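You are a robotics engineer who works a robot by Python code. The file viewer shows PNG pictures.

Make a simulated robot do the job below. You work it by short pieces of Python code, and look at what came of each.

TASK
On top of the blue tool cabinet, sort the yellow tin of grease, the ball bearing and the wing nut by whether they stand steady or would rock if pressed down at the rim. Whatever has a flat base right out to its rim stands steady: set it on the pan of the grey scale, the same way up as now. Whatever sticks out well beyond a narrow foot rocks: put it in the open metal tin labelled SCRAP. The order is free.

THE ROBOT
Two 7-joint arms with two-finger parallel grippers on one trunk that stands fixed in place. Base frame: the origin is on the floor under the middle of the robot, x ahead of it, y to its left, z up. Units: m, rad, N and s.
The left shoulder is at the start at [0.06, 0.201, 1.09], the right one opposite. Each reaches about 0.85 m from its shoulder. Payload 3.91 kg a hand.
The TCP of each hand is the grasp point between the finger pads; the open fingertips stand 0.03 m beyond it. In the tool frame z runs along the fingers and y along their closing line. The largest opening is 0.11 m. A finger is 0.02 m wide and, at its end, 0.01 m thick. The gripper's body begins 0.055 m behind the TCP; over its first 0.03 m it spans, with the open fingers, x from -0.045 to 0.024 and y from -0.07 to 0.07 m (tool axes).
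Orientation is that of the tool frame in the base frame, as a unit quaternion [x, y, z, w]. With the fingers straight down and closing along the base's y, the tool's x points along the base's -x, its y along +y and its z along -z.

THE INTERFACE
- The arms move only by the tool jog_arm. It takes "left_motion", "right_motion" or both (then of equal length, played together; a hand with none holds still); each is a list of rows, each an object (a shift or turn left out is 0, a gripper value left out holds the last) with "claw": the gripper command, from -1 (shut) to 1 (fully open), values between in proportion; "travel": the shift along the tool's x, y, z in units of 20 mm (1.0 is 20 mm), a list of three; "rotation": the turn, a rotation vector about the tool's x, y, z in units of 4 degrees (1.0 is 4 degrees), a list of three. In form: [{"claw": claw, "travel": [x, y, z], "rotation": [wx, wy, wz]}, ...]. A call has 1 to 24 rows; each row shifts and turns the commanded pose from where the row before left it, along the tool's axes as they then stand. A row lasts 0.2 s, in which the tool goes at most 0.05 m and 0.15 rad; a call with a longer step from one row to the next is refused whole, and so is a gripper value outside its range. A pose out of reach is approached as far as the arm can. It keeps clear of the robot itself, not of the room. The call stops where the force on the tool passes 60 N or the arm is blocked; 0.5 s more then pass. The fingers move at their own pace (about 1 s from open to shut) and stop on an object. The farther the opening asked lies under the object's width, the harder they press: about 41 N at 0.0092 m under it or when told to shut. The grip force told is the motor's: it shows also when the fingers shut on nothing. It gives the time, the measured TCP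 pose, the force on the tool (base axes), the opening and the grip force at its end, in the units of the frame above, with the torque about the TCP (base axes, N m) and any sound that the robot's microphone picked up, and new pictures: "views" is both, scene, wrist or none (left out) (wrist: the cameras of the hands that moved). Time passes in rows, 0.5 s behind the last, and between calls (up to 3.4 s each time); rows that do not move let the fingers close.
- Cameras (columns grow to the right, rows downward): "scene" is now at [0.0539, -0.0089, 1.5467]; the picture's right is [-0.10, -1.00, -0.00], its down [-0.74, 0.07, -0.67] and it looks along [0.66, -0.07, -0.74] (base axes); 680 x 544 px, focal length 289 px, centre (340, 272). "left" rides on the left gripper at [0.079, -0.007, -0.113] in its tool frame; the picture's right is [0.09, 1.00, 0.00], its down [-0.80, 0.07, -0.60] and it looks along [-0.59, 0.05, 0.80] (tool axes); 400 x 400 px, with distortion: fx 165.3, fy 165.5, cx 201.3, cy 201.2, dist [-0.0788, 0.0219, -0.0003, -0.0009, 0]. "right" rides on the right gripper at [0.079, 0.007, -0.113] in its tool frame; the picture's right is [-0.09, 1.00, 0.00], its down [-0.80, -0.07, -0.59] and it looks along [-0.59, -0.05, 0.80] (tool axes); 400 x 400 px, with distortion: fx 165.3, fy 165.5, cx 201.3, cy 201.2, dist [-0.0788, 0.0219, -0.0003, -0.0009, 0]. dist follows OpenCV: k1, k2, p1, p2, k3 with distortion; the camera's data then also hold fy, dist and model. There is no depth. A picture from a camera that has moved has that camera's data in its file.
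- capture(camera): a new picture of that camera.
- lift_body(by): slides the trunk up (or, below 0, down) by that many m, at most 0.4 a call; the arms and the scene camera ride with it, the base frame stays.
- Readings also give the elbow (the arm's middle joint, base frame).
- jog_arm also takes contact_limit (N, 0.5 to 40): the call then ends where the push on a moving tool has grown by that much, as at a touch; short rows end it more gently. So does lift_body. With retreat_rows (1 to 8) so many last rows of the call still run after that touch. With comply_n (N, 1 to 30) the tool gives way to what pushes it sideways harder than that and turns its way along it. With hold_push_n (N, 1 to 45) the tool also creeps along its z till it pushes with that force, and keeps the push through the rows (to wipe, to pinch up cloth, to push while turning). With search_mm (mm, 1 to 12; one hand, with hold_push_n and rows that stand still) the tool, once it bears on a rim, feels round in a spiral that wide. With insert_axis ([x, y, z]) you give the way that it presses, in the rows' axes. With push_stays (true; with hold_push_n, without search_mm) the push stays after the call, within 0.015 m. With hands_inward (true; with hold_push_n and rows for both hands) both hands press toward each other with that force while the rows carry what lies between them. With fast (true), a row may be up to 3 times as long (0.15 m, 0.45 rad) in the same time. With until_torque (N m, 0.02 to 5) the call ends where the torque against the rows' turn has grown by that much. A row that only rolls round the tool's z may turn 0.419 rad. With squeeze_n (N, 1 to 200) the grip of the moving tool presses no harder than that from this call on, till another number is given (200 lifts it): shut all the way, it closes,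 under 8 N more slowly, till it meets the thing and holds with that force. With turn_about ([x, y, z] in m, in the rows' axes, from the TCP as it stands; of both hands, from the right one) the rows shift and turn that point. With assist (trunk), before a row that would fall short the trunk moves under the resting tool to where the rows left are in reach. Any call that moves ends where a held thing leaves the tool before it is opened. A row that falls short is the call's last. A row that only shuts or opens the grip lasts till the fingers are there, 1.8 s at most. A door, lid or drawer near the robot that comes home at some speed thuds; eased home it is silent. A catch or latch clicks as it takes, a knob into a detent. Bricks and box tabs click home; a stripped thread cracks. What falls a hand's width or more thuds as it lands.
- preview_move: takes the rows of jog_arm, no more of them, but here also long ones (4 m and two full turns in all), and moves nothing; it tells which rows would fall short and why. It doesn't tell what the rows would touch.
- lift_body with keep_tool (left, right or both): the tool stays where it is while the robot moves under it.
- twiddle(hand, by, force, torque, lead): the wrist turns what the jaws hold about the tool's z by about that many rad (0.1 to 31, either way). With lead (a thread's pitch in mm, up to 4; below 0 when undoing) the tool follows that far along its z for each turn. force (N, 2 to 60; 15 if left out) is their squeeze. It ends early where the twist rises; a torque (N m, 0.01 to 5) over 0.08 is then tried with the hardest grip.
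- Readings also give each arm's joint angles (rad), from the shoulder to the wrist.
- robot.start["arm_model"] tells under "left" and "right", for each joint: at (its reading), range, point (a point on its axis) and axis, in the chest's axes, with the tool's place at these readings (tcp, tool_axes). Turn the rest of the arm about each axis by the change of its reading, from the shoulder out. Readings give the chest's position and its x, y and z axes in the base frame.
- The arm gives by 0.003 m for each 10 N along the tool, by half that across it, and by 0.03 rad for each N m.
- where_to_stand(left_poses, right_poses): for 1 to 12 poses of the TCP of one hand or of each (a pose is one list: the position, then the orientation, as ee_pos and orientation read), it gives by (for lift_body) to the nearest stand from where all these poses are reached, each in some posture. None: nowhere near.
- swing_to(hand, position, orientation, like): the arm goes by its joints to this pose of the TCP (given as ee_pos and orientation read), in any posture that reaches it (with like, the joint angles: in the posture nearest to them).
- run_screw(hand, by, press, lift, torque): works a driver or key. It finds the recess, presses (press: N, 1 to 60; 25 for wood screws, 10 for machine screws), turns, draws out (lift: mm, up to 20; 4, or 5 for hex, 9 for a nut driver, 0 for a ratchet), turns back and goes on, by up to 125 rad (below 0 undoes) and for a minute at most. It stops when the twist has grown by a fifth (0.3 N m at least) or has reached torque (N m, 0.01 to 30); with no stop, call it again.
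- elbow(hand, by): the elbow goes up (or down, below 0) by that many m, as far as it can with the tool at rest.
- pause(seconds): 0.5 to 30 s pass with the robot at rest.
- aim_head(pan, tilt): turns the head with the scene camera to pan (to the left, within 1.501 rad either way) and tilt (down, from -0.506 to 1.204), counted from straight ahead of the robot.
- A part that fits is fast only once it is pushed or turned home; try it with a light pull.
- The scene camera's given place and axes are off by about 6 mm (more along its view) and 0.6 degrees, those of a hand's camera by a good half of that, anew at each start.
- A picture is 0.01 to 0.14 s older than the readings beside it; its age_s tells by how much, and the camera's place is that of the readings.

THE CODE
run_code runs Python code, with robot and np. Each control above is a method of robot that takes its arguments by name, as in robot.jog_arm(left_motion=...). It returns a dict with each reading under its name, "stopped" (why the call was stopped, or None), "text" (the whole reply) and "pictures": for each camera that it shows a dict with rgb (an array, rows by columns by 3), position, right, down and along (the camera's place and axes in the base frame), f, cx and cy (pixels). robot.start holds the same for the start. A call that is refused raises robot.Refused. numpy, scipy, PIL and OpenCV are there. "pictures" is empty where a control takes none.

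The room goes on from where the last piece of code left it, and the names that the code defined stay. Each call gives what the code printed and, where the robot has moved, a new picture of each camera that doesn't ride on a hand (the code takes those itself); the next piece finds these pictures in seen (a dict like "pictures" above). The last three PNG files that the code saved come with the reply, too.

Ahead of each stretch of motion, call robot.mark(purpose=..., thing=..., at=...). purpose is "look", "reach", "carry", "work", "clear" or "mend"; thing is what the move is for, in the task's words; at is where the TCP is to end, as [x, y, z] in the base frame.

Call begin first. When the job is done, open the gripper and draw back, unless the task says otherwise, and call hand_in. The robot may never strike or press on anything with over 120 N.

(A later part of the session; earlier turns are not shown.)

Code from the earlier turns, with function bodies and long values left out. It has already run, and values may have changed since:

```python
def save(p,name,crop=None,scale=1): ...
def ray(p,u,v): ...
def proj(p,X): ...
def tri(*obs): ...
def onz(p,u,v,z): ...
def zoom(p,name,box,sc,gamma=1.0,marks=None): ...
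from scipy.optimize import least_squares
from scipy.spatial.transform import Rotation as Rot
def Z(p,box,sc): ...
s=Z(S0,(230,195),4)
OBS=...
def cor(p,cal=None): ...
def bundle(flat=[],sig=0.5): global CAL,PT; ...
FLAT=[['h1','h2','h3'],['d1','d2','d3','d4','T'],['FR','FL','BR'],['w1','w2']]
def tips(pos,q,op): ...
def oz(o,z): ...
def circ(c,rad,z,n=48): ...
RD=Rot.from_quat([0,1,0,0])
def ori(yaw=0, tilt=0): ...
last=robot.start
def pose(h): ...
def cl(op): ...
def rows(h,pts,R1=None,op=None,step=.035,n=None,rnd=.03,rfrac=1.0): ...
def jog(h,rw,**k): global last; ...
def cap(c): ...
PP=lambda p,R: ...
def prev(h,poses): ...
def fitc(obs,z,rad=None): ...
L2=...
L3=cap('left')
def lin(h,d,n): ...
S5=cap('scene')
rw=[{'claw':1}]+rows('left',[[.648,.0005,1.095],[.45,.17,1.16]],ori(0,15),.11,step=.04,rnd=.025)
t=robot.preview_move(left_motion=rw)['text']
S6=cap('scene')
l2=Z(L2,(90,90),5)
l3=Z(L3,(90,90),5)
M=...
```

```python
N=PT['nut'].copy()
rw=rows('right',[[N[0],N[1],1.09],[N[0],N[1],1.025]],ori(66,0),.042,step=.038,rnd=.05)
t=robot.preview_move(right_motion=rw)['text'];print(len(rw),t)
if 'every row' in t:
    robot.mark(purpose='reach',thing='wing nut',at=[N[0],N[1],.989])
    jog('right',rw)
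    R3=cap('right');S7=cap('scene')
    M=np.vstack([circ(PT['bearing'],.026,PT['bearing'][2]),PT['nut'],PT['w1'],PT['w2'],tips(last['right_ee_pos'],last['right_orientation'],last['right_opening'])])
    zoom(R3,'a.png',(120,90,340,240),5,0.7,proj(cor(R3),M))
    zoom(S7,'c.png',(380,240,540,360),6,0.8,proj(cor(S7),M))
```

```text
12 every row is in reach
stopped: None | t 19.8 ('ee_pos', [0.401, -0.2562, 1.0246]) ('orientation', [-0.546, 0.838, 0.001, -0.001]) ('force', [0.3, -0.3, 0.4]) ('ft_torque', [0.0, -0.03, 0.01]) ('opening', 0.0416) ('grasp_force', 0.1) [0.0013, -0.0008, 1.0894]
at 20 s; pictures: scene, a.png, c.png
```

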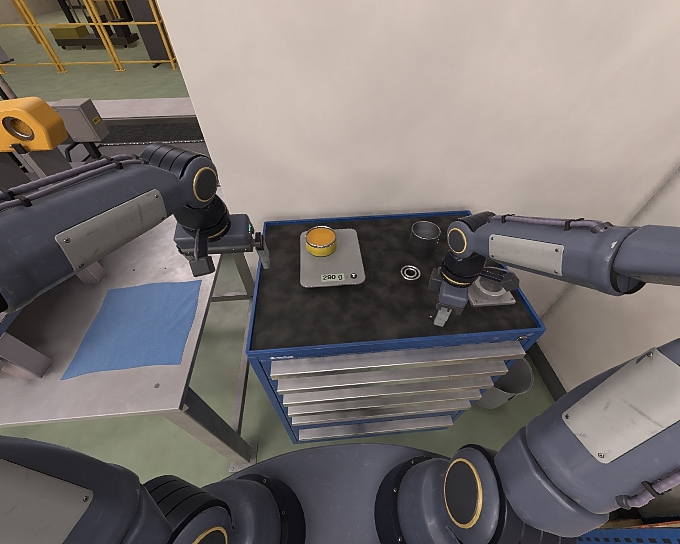

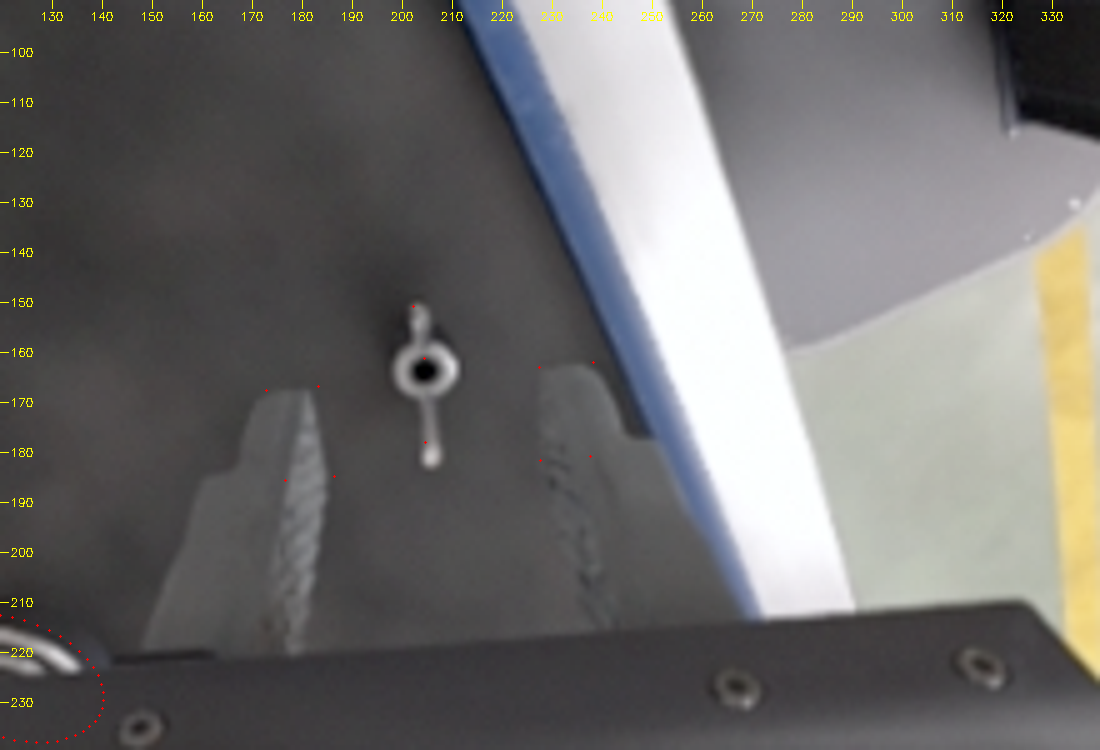

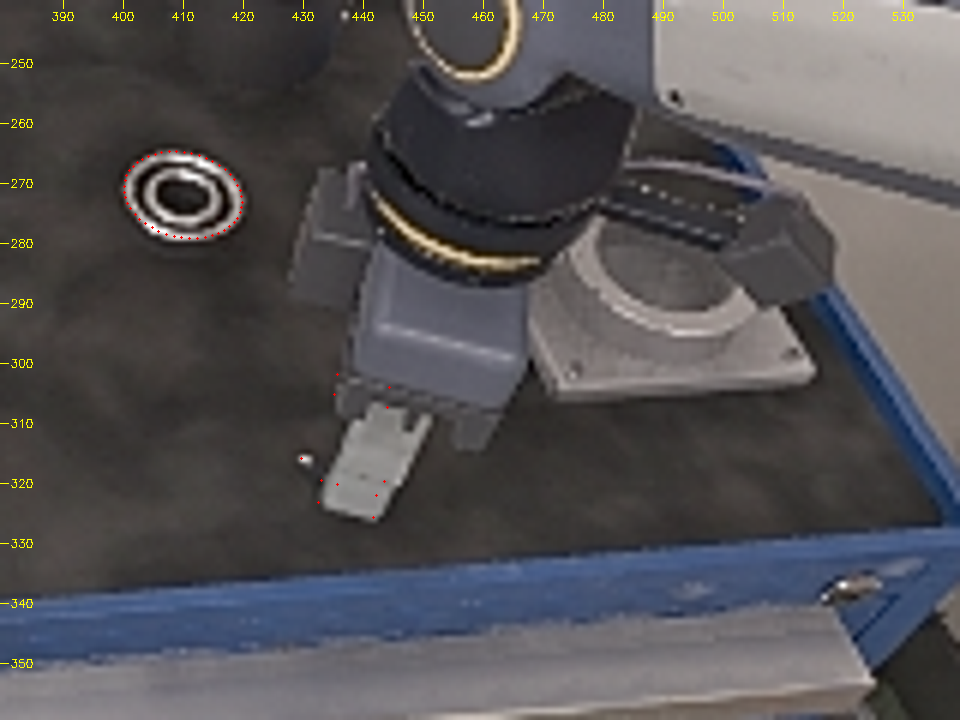

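```python
r3=Z(R3,(120,90),5)
OBS['nut'].append(r3(426,370));OBS['w1'].append(r3(431,456));OBS['w2'].append(r3(419,314))
import io,contextlib
with contextlib.redirect_stdout(io.StringIO()): bundle(FLAT)
print(PT['nut'],PT['w1'],PT['w2'],PT['bearing'],PT['T'],oz(r3(426,370),PT['nut'][2]))
N=(PT['nut']+oz(r3(426,370),PT['nut'][2]))/2
zt=PT['T'][2]-.017; print(zt)
robot.mark(purpose='reach',thing='wing nut',at=[N[0],N[1],zt+.0315])
jog('right',rows('right',[[N[0],N[1],zt+.0315]],ori(66,0),.042,n=8),contact_limit=4)
R4=cap('right')
M=np.vstack([PT['nut'],PT['w1'],PT['w2'],tips(last['right_ee_pos'],last['right_orientation'],last['right_opening'])])
zoom(R4,'a.png',(140,130,280,230),7,0.7,proj(cor(R4),M))
L5=cap('left');zoom(L5,'b.png',(0,40,120,160),7,0.7,proj(cor(L5),M))
```

```text
[ 0.40096286 -0.25631827  0.96639274] [ 0.40827143 -0.24176649  0.97568656] [ 0.39561421 -0.27072727  0.975246  ] [ 0.55053284 -0.23090616  0.97223588] [ 0.54820714 -0.0780724   0.97551843] [ 0.4015 -0.256   0.9664]
0.9585184301441813
stopped: None | t 21.8 ('ee_pos', [0.4026, -0.2574, 0.9892]) ('orientation', [-0.544, 0.839, -0.002, 0.001]) ('force', [-0.3, -0.7, 2.9]) ('ft_torque', [0.03, 0.09, 0.03]) ('opening', 0.0416) ('grasp_force', 0.1) [0.0012, -0.0008, 1.0895]
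at 22 s; pictures: scene, a.png, b.png
```

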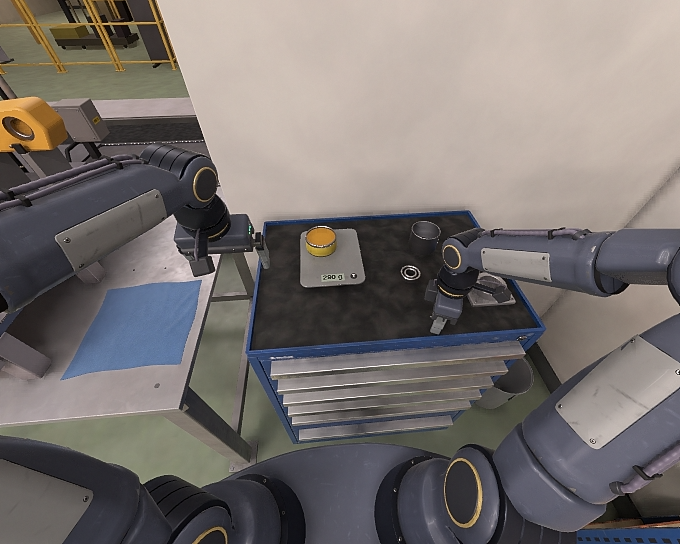

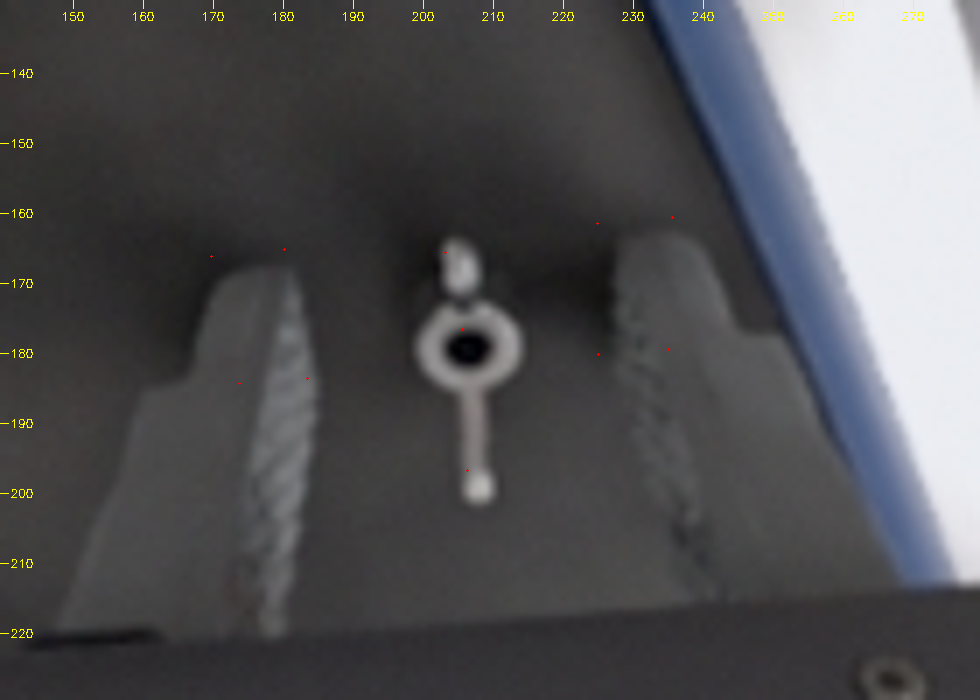

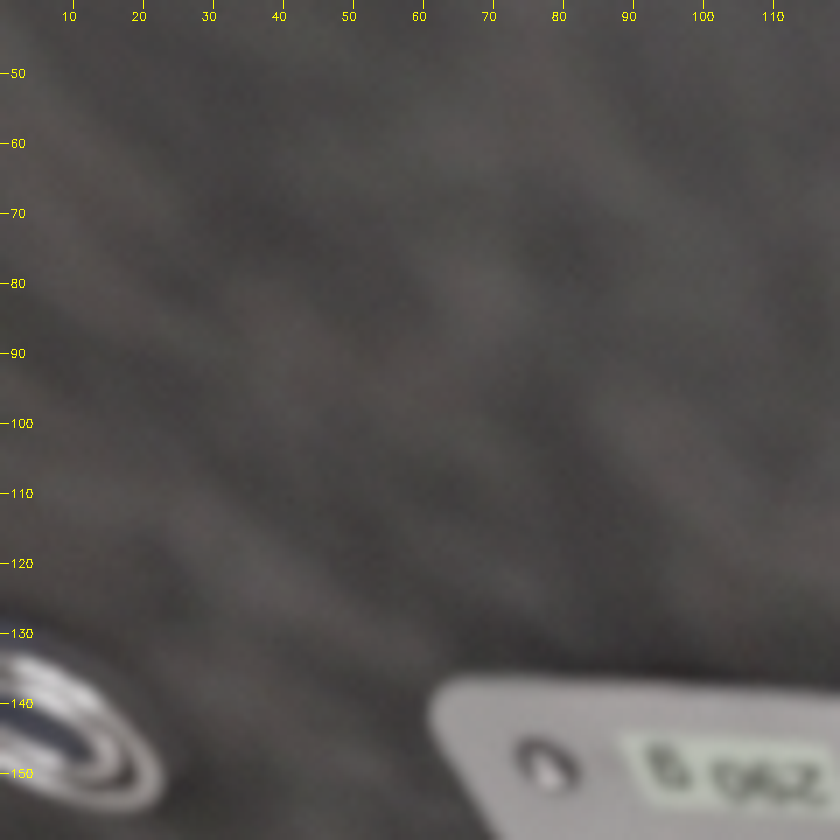

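```python
robot.mark(purpose='reach',thing='wing nut',at=[.4026,-.2574,.990])
jog('right',[{'travel':[0,0,-.05],'claw':-1},{'claw':-1},{'claw':-1},{'claw':-1}],squeeze_n=20)
R5=cap('right')
zoom(R5,'a.png',(140,130,280,230),7,0.7)
print(PT['scrap'])
def ori2(yaw,tilt): return Rot.from_euler('y',-tilt,degrees=True)*Rot.from_euler('z',yaw,degrees=True)*RD
def tcp_for_tip(tip,R): return np.array(tip)-R.apply([0,0,.03])
# scrap centre from rim+base heights
for z in (1.030,1.035,1.040): print(z,oz(s(782,139),z))
for yaw,tl in((35,8),(35,10),(50,10)):
    RS=ori2(yaw,tl)
    prev('right',[([.4026,-.2574,1.06],ori(66)),(tcp_for_tip([.646,-.286,1.06],RS),RS),(tcp_for_tip([.65,-.286,.985],RS),RS)])
```

```text
stopped: None | t 23.1 ('ee_pos', [0.4022, -0.2563, 0.9916]) ('orientation', [-0.544, 0.839, 0.001, -0.001]) ('force', [-0.6, 0.5, 0.0]) ('ft_torque', [-0.02, 0.0, 0.02]) ('opening', 0.0164) ('grasp_force', 0.0) [0.0013, -0.0009, 1.0894]
[ 0.64779265 -0.28631751  1.03284059]
1.03 [ 0.6526 -0.2882  1.03  ]
1.035 [ 0.6468 -0.2854  1.035 ]
1.04 [ 0.6409 -0.2827  1.04  ]
every row is in reach
every row is in reach
every row is in reach
at 23 s; pictures: scene, a.png
```

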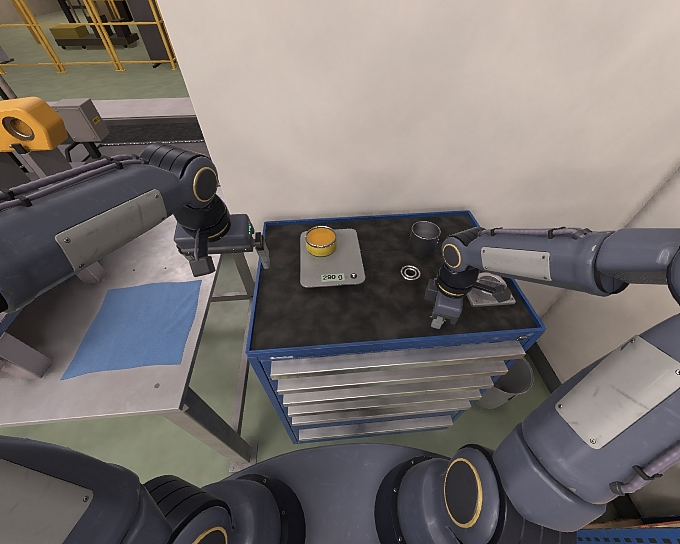

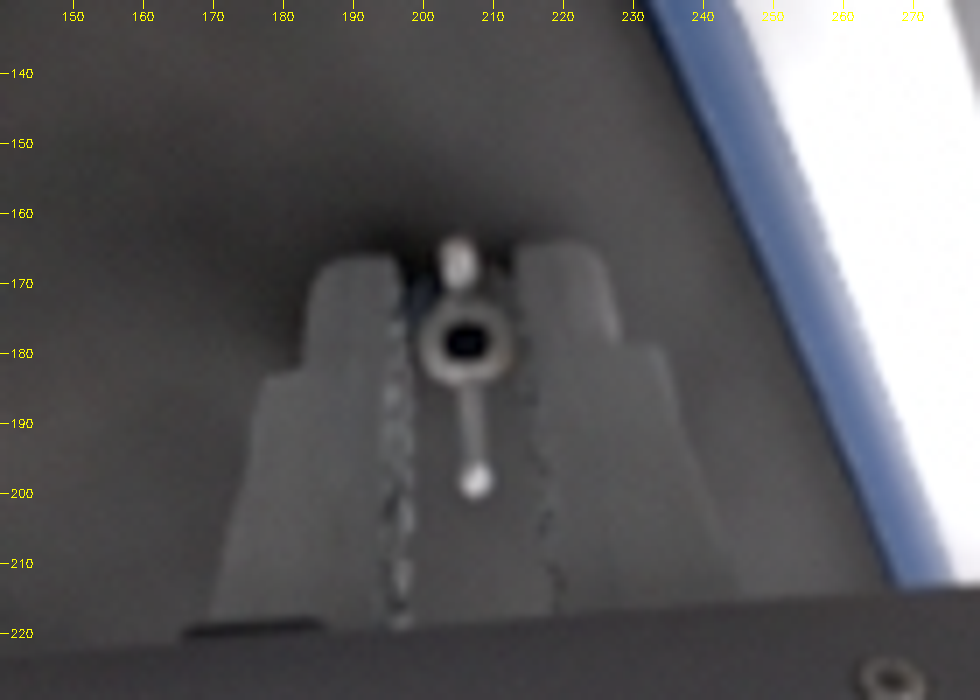

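```python
c=robot.capture(camera='right');print(c['text'])
R5=c['pictures']['right'];R5['cam']='right'
zoom(R5,'a.png',(140,130,280,230),7,0.7)
```

```text
taken
at 23 s; pictures: a.png
```

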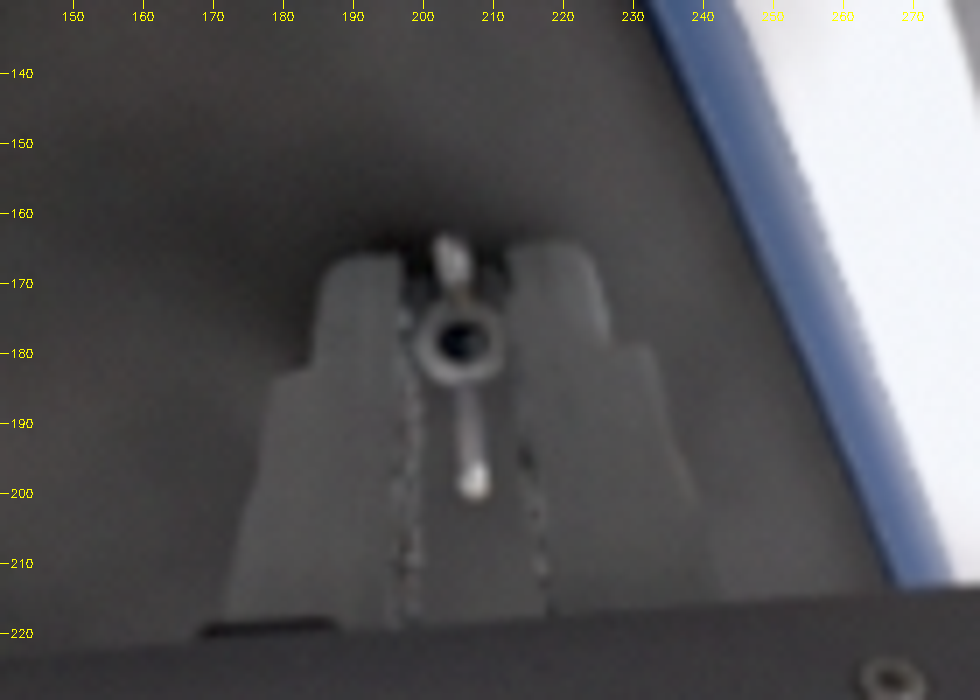

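```python
RS=ori2(50,8)
T1=tcp_for_tip([.645,-.286,1.062],RS)
rw=[{'claw':-1}]+rows('right',[[.4025,-.2565,1.05],[.55,-.275,1.095],T1],RS,None,step=.033)
t=robot.preview_move(right_motion=rw)['text'];print(len(rw),t)
if 'every row' in t:
    robot.mark(purpose='carry',thing='wing nut',at=[.647,-.286,1.015])
    jog('right',rw)
    R6=cap('right');S8=cap('scene');L6=cap('left')
    C=PT['scrap']
    M=np.vstack([circ(C,.0375,C[2]),circ(PT['bearing'],.026,PT['bearing'][2]),tips(last['right_ee_pos'],last['right_orientation'],last['right_opening'])])
    zoom(R6,'a.png',(110,60,370,240),5,0.7,proj(cor(R6),M))
    zoom(S8,'c.png',(380,170,500,290),7,0.8,proj(cor(S8),M))
    zoom(L6,'b.png',(0,110,120,250),6,0.7,proj(cor(L6),M))
```

```text
14 every row is in reach
stopped: None | t 27.8 ('ee_pos', [0.6371, -0.2871, 1.0936]) ('orientation', [-0.421, 0.904, -0.033, 0.065]) ('force', [0.0, -0.5, -0.4]) ('ft_torque', [0.0, -0.01, 0.02]) ('opening', 0.0119) ('grasp_force', 16.9) [0.0028, -0.0016, 1.0895]
at 28 s; pictures: scene, a.png, c.png, b.png
```

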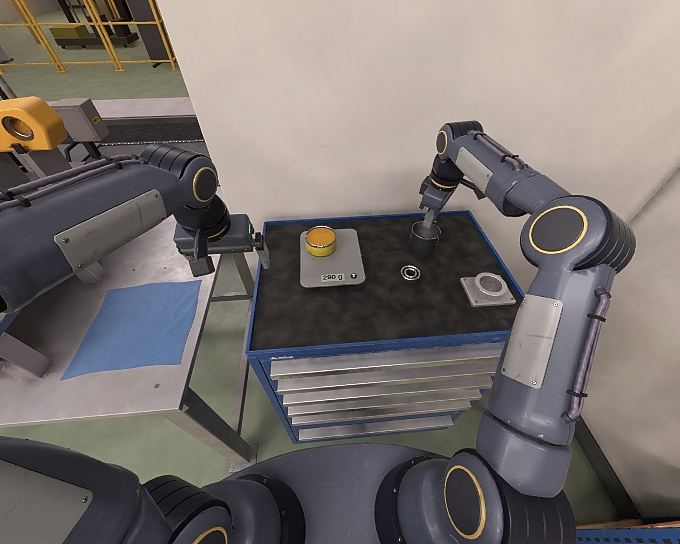

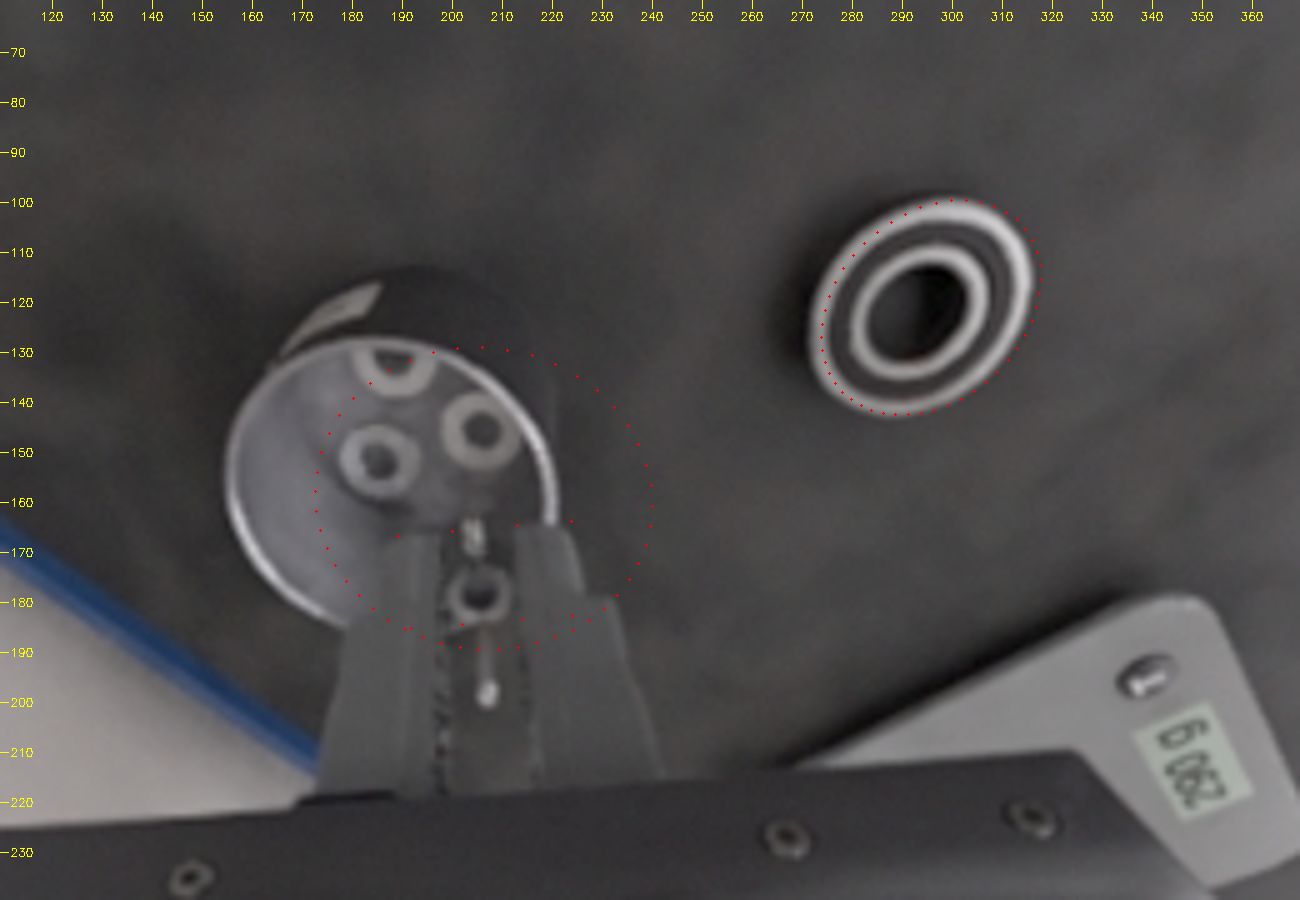

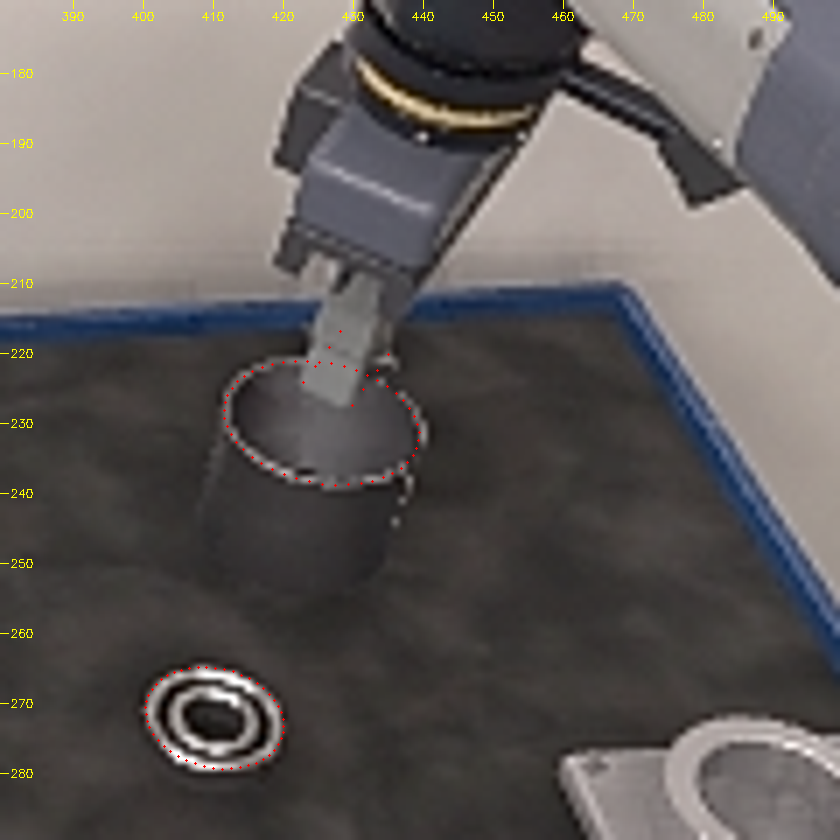

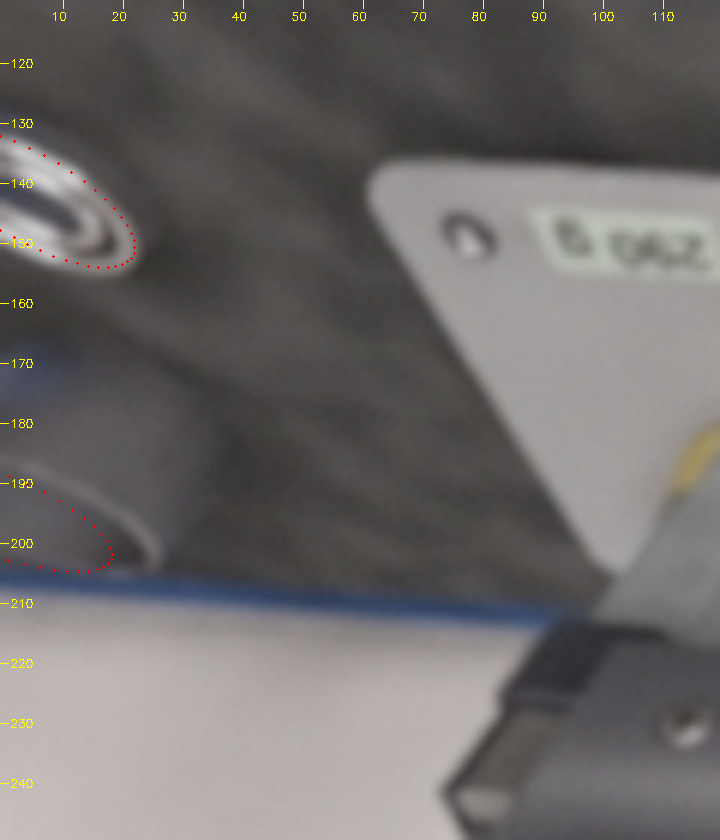

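```python
r6=Z(R6,(110,60),5);s8=Z(S8,(380,170),7)
ob=[r6(*a) for a in[(231,470),(245,415),(290,365),(375,342),(440,352),(500,392),(538,445),(551,500),(243,535),(275,582),(325,616)]]+[s8(*a) for a in[(224,412),(245,372),(300,359),(400,388),(424,435),(400,471),(335,485),(260,462)]]
def f(x):
    return np.array([np.linalg.norm(oz2(o,x[2])[:2]-x[:2])-x[3] for o in ob])
def oz2(o,z):
    a,d=ray(cor(o[0]),o[1],o[2]);return a+d*(z-a[2])/d[2]
o=least_squares(f,[.66,-.29,1.02,.038]);print(o.x.round(4),np.abs(o.fun).max())
SC=o.x
print('bearing from R6',oz(r6(920,310),.974),PT['bearing'],'T',oz(r6(1147,678),.977),PT['T'])
print('pieces',[oz(r6(*a),.967) for a in[(380,461),(481,430),(394,357),(340,461),(420,461)]])
M=np.vstack([circ(SC,SC[3],SC[2]),circ(SC,SC[3],.9595)])
zoom(R6,'a.png',(140,100,250,200),9,0.6,proj(cor(R6),M))
zoom(S8,'c.png',(380,170,500,290),7,0.5,proj(cor(S8),M))
```

```text
[ 0.6711 -0.2979  1.0139  0.0402] 0.001406821371393821
bearing from R6 [ 0.5516 -0.2345  0.974 ] [ 0.55053284 -0.23090616  0.97223588] T [ 0.5487 -0.0778  0.977 ] [ 0.54820714 -0.0780724   0.97551843]
pieces [array([ 0.6869, -0.2977,  0.967 ]), array([ 0.6576, -0.2839,  0.967 ]), array([ 0.6604, -0.3156,  0.967 ]), array([ 0.696 , -0.3062,  0.967 ]), array([ 0.678 , -0.2894,  0.967 ])]
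at 28 s; pictures: a.png, c.png
```

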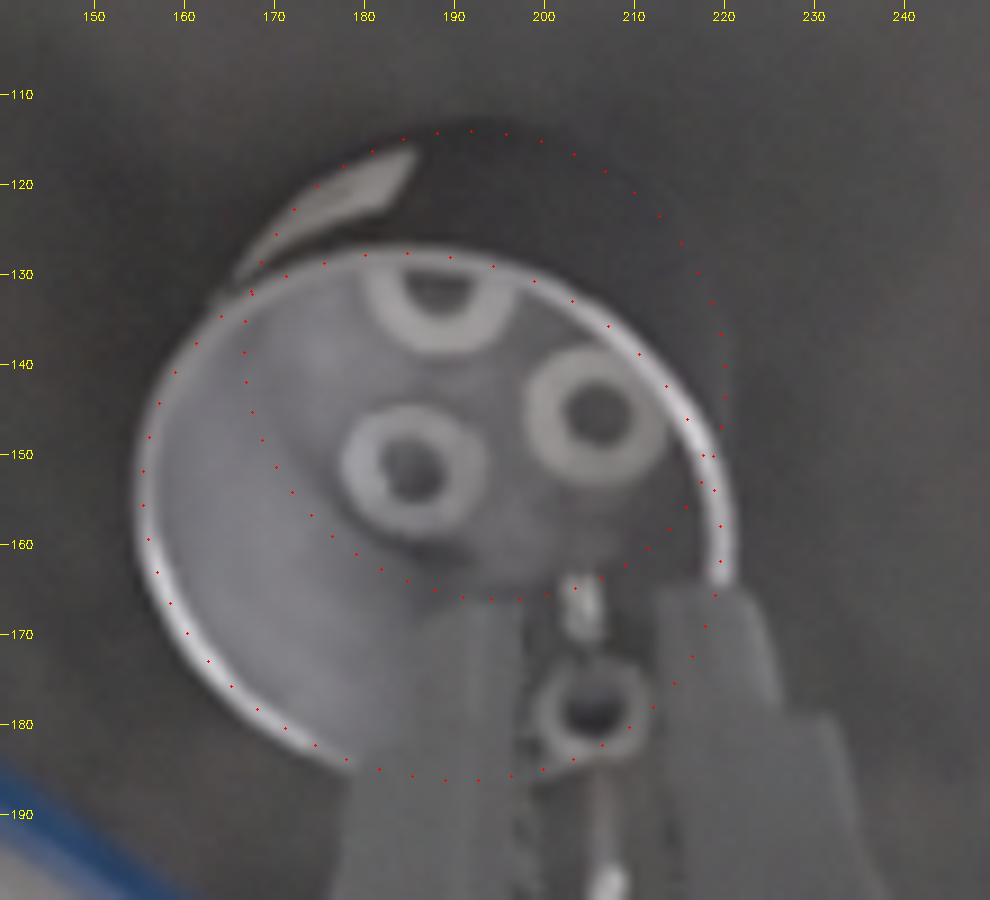

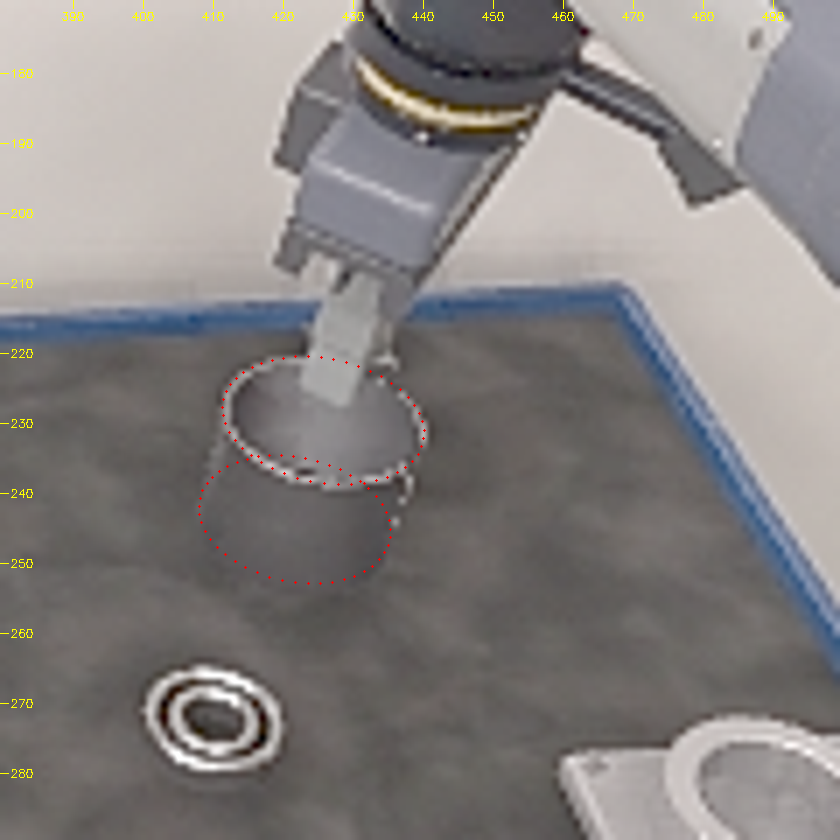

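```python
T2=tcp_for_tip([.668,-.297,1.035],RS);T3=tcp_for_tip([.674,-.297,.984],RS)
rw=rows('right',[T2,T3],RS,None,step=.018,rnd=.015)
t=robot.preview_move(right_motion=rw)['text'];print(len(rw),t)
if 'every row' in t:
    robot.mark(purpose='carry',thing='wing nut',at=[.670,-.297,.998])
    jog('right',rw)
    if last['stopped'] is None and np.linalg.norm(last['right_force'])<2.5:
        jog('right',lin('right',[0,0,-.016],5),contact_limit=2.5)
    R7=cap('right');S9=cap('scene')
    zoom(R7,'a.png',(130,110,280,230),7,0.6,proj(cor(R7),M))
    zoom(S9,'c.png',(380,170,500,290),7,0.6,proj(cor(S9),M))
```

```text
7 every row is in reach
stopped: None | t 29.7 ('ee_pos', [0.6718, -0.2976, 1.0139]) ('orientation', [-0.421, 0.904, -0.027, 0.063]) ('force', [-0.2, -0.3, 0.1]) ('ft_torque', [0.03, -0.02, 0.02]) ('opening', 0.0119) ('grasp_force', 16.9) [0.003, -0.0017, 1.0895]
stopped: None | t 31.2 ('ee_pos', [0.6721, -0.2959, 0.9992]) ('orientation', [-0.422, 0.904, -0.025, 0.061]) ('force', [-0.9, -0.5, 1.9]) ('ft_torque', [0.0, 0.03, 0.01]) ('opening', 0.0119) ('grasp_force', 17.2) [0.0028, -0.0016, 1.0895]
at 31 s; pictures: scene, a.png, c.png
```

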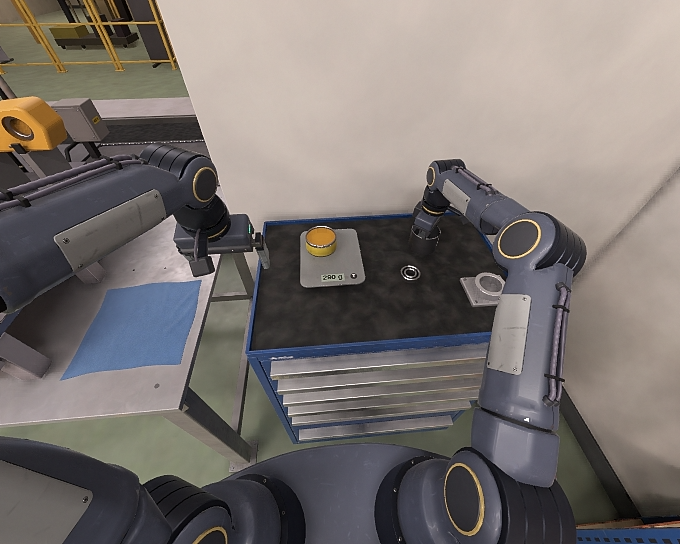

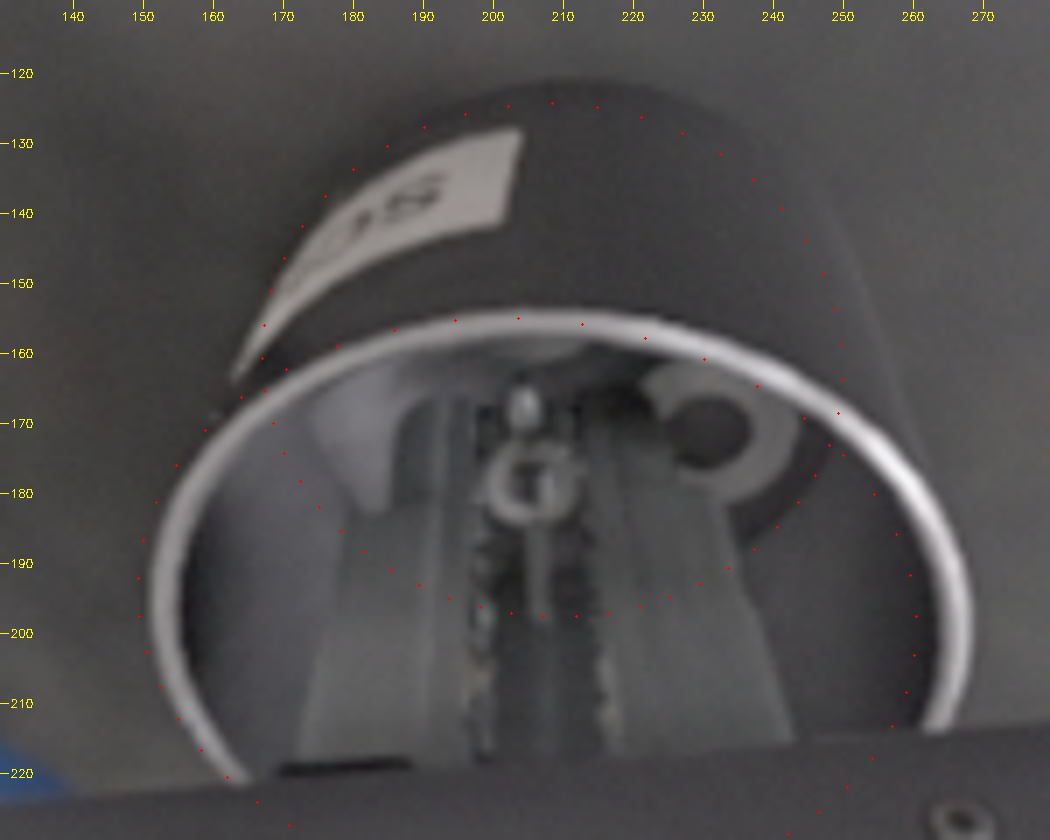

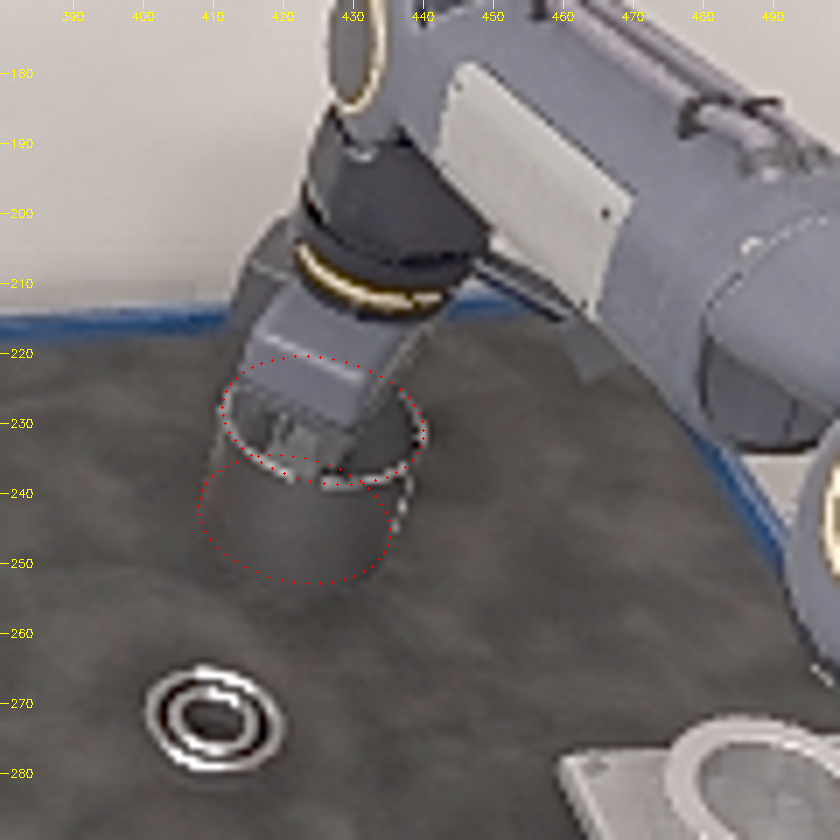

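```python
robot.mark(purpose='clear',thing='wing nut',at=[.662,-.296,1.068])
rw=[{'claw':cl(.022)},{'claw':cl(.022)}]+rows('right',[[.662,-.296,1.068]],RS,.022,step=.022)
print(robot.preview_move(right_motion=rw)['text'])
jog('right',rw)
R8=cap('right');S10=cap('scene')
M=np.vstack([circ(SC,SC[3],SC[2]),circ([.551,-.232],.026,.974)])
zoom(R8,'a.png',(130,60,390,240),5,0.6,proj(cor(R8),M))
zoom(S10,'c.png',(380,170,500,290),7,0.6,proj(cor(S10),M))
```

```text
every row is in reach
stopped: None | t 33.5 ('ee_pos', [0.6598, -0.2964, 1.0673]) ('orientation', [-0.422, 0.903, -0.033, 0.067]) ('force', [0.3, 0.8, 0.3]) ('ft_torque', [-0.03, 0.01, -0.01]) ('opening', 0.0217) ('grasp_force', 0.1) [0.0029, -0.0016, 1.0895]
at 34 s; pictures: scene, a.png, c.png
```

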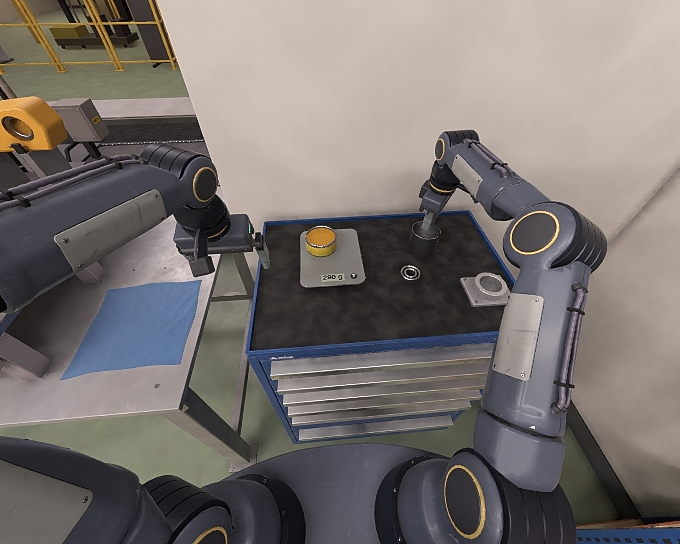

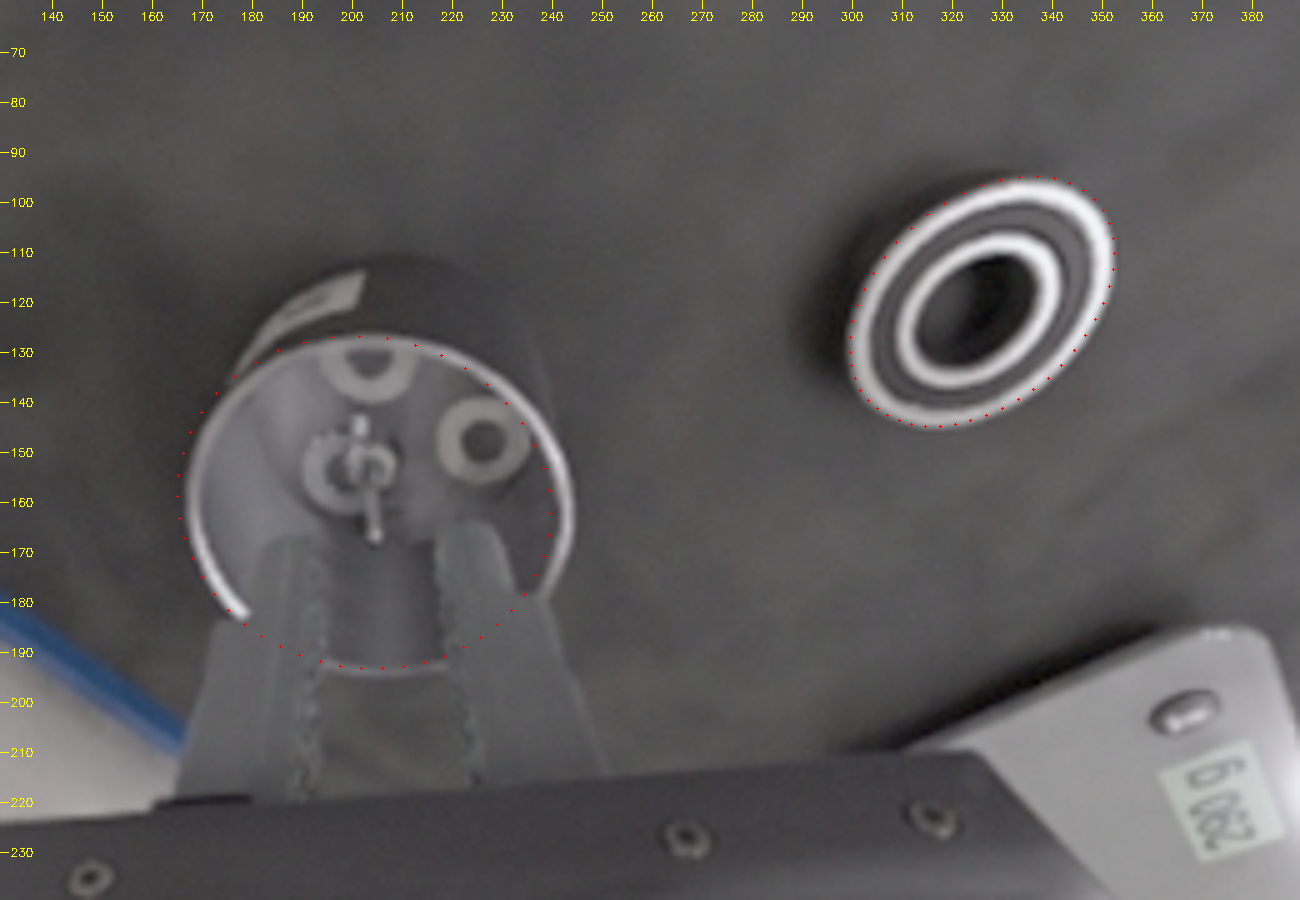

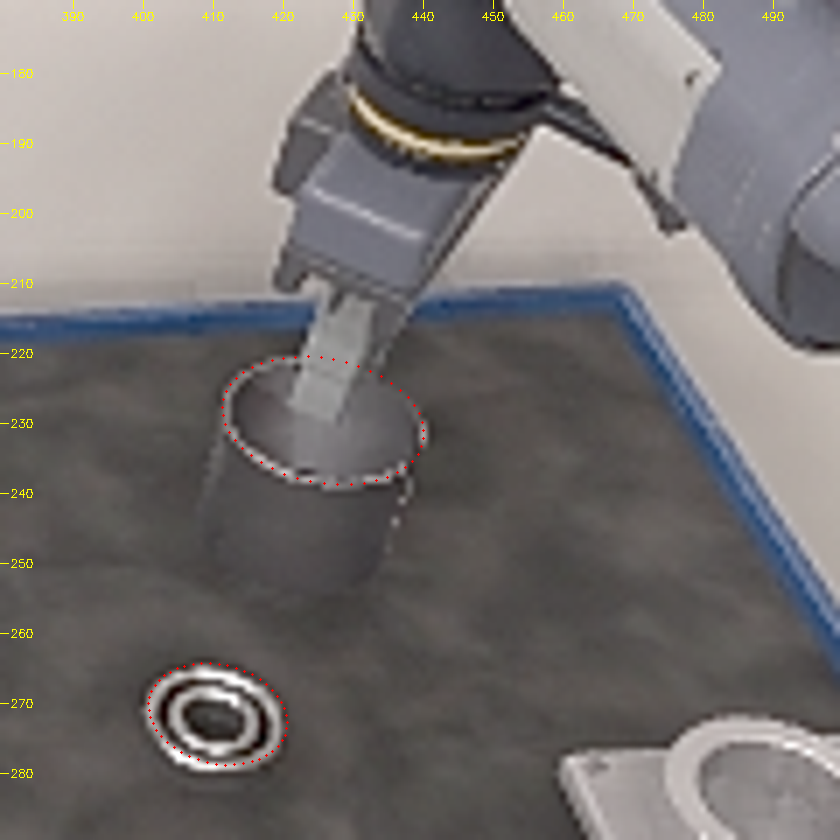

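```python
B=np.array([.5495,-.231])
rw=rows('right',[[B[0]+.003,B[1]-.002,1.068],[B[0],B[1],1.024]],ori(48,0),.08,step=.03,rnd=.03)
t=robot.preview_move(right_motion=rw)['text'];print(len(rw),t)
if 'every row' in t:
    robot.mark(purpose='reach',thing='ball bearing',at=[B[0],B[1],.993])
    jog('right',rw)
    R9=cap('right');S11=cap('scene')
    M=np.vstack([circ(B,.026,.974),tips(last['right_ee_pos'],last['right_orientation'],last['right_opening'])])
    zoom(R9,'a.png',(120,100,300,230),6,0.6,proj(cor(R9),M))
    zoom(S11,'c.png',(290,200,480,320),5,0.6,proj(cor(S11),M))
```

```text
8 every row is in reach
stopped: None | t 35.5 ('ee_pos', [0.5504, -0.2313, 1.0224]) ('orientation', [-0.404, 0.915, -0.001, -0.003]) ('force', [-0.1, 0.3, 0.1]) ('ft_torque', [0.01, -0.03, 0.0]) ('opening', 0.0804) ('grasp_force', 0.1) [0.0027, -0.0016, 1.0895]
at 36 s; pictures: scene, a.png, c.png
```

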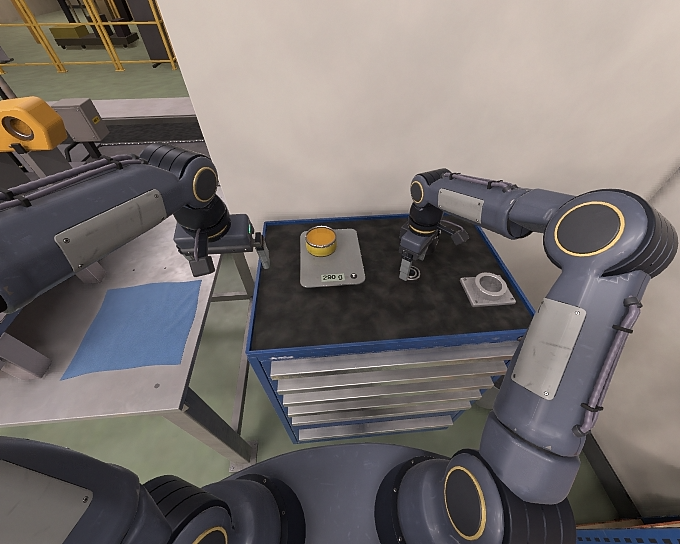

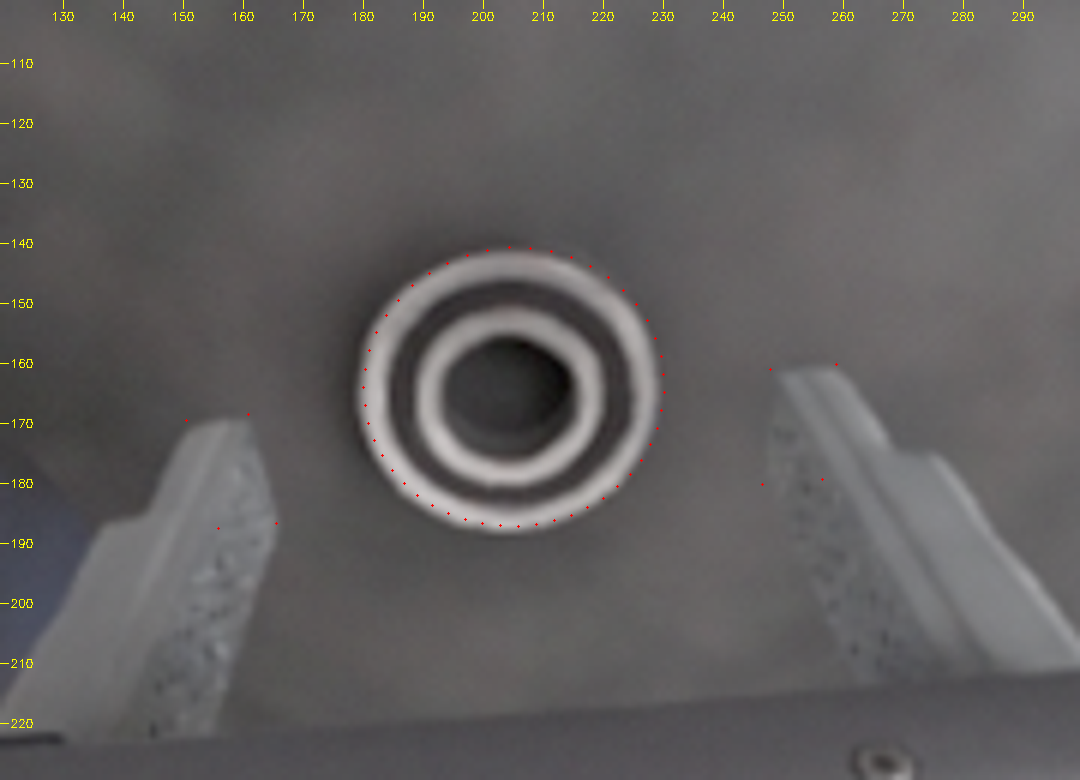

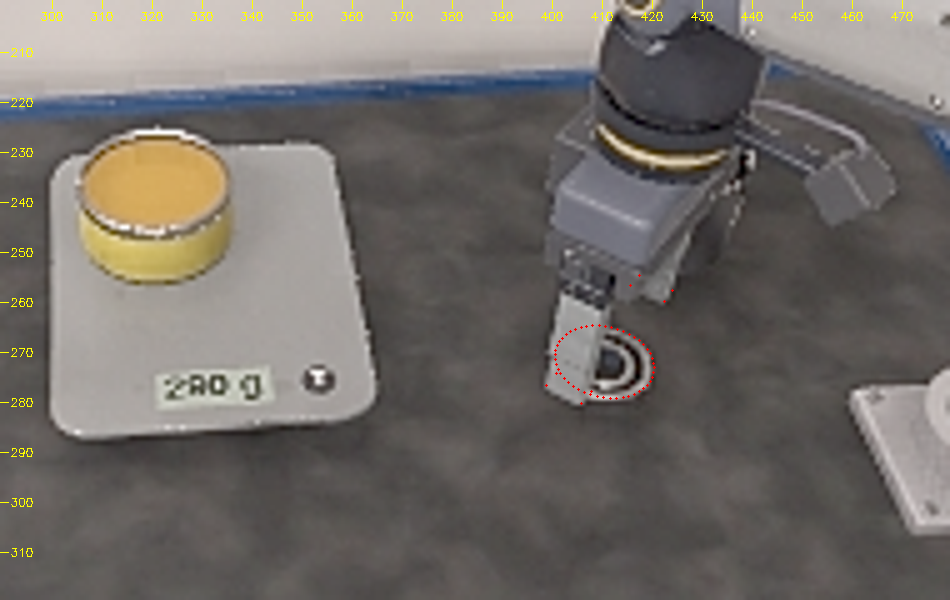

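```python
robot.mark(purpose='reach',thing='ball bearing',at=[.5505,-.231,.9925])
jog('right',rows('right',[[.5505,-.231,.9925]],ori(48,0),.08,n=4)+[{'claw':cl(.08)},{'claw':-1}],squeeze_n=20)
R10=cap('right')
zoom(R10,'a.png',(120,100,300,230),6,0.6)
```

```text
stopped: None | t 38.3 ('ee_pos', [0.5507, -0.2305, 0.9928]) ('orientation', [-0.409, 0.913, 0.002, 0.004]) ('force', [-0.5, -0.3, -0.1]) ('ft_torque', [-0.01, 0.07, -0.01]) ('opening', 0.0505) ('grasp_force', 19.6) [0.0026, -0.0015, 1.0895]
at 38 s; pictures: scene, a.png
```

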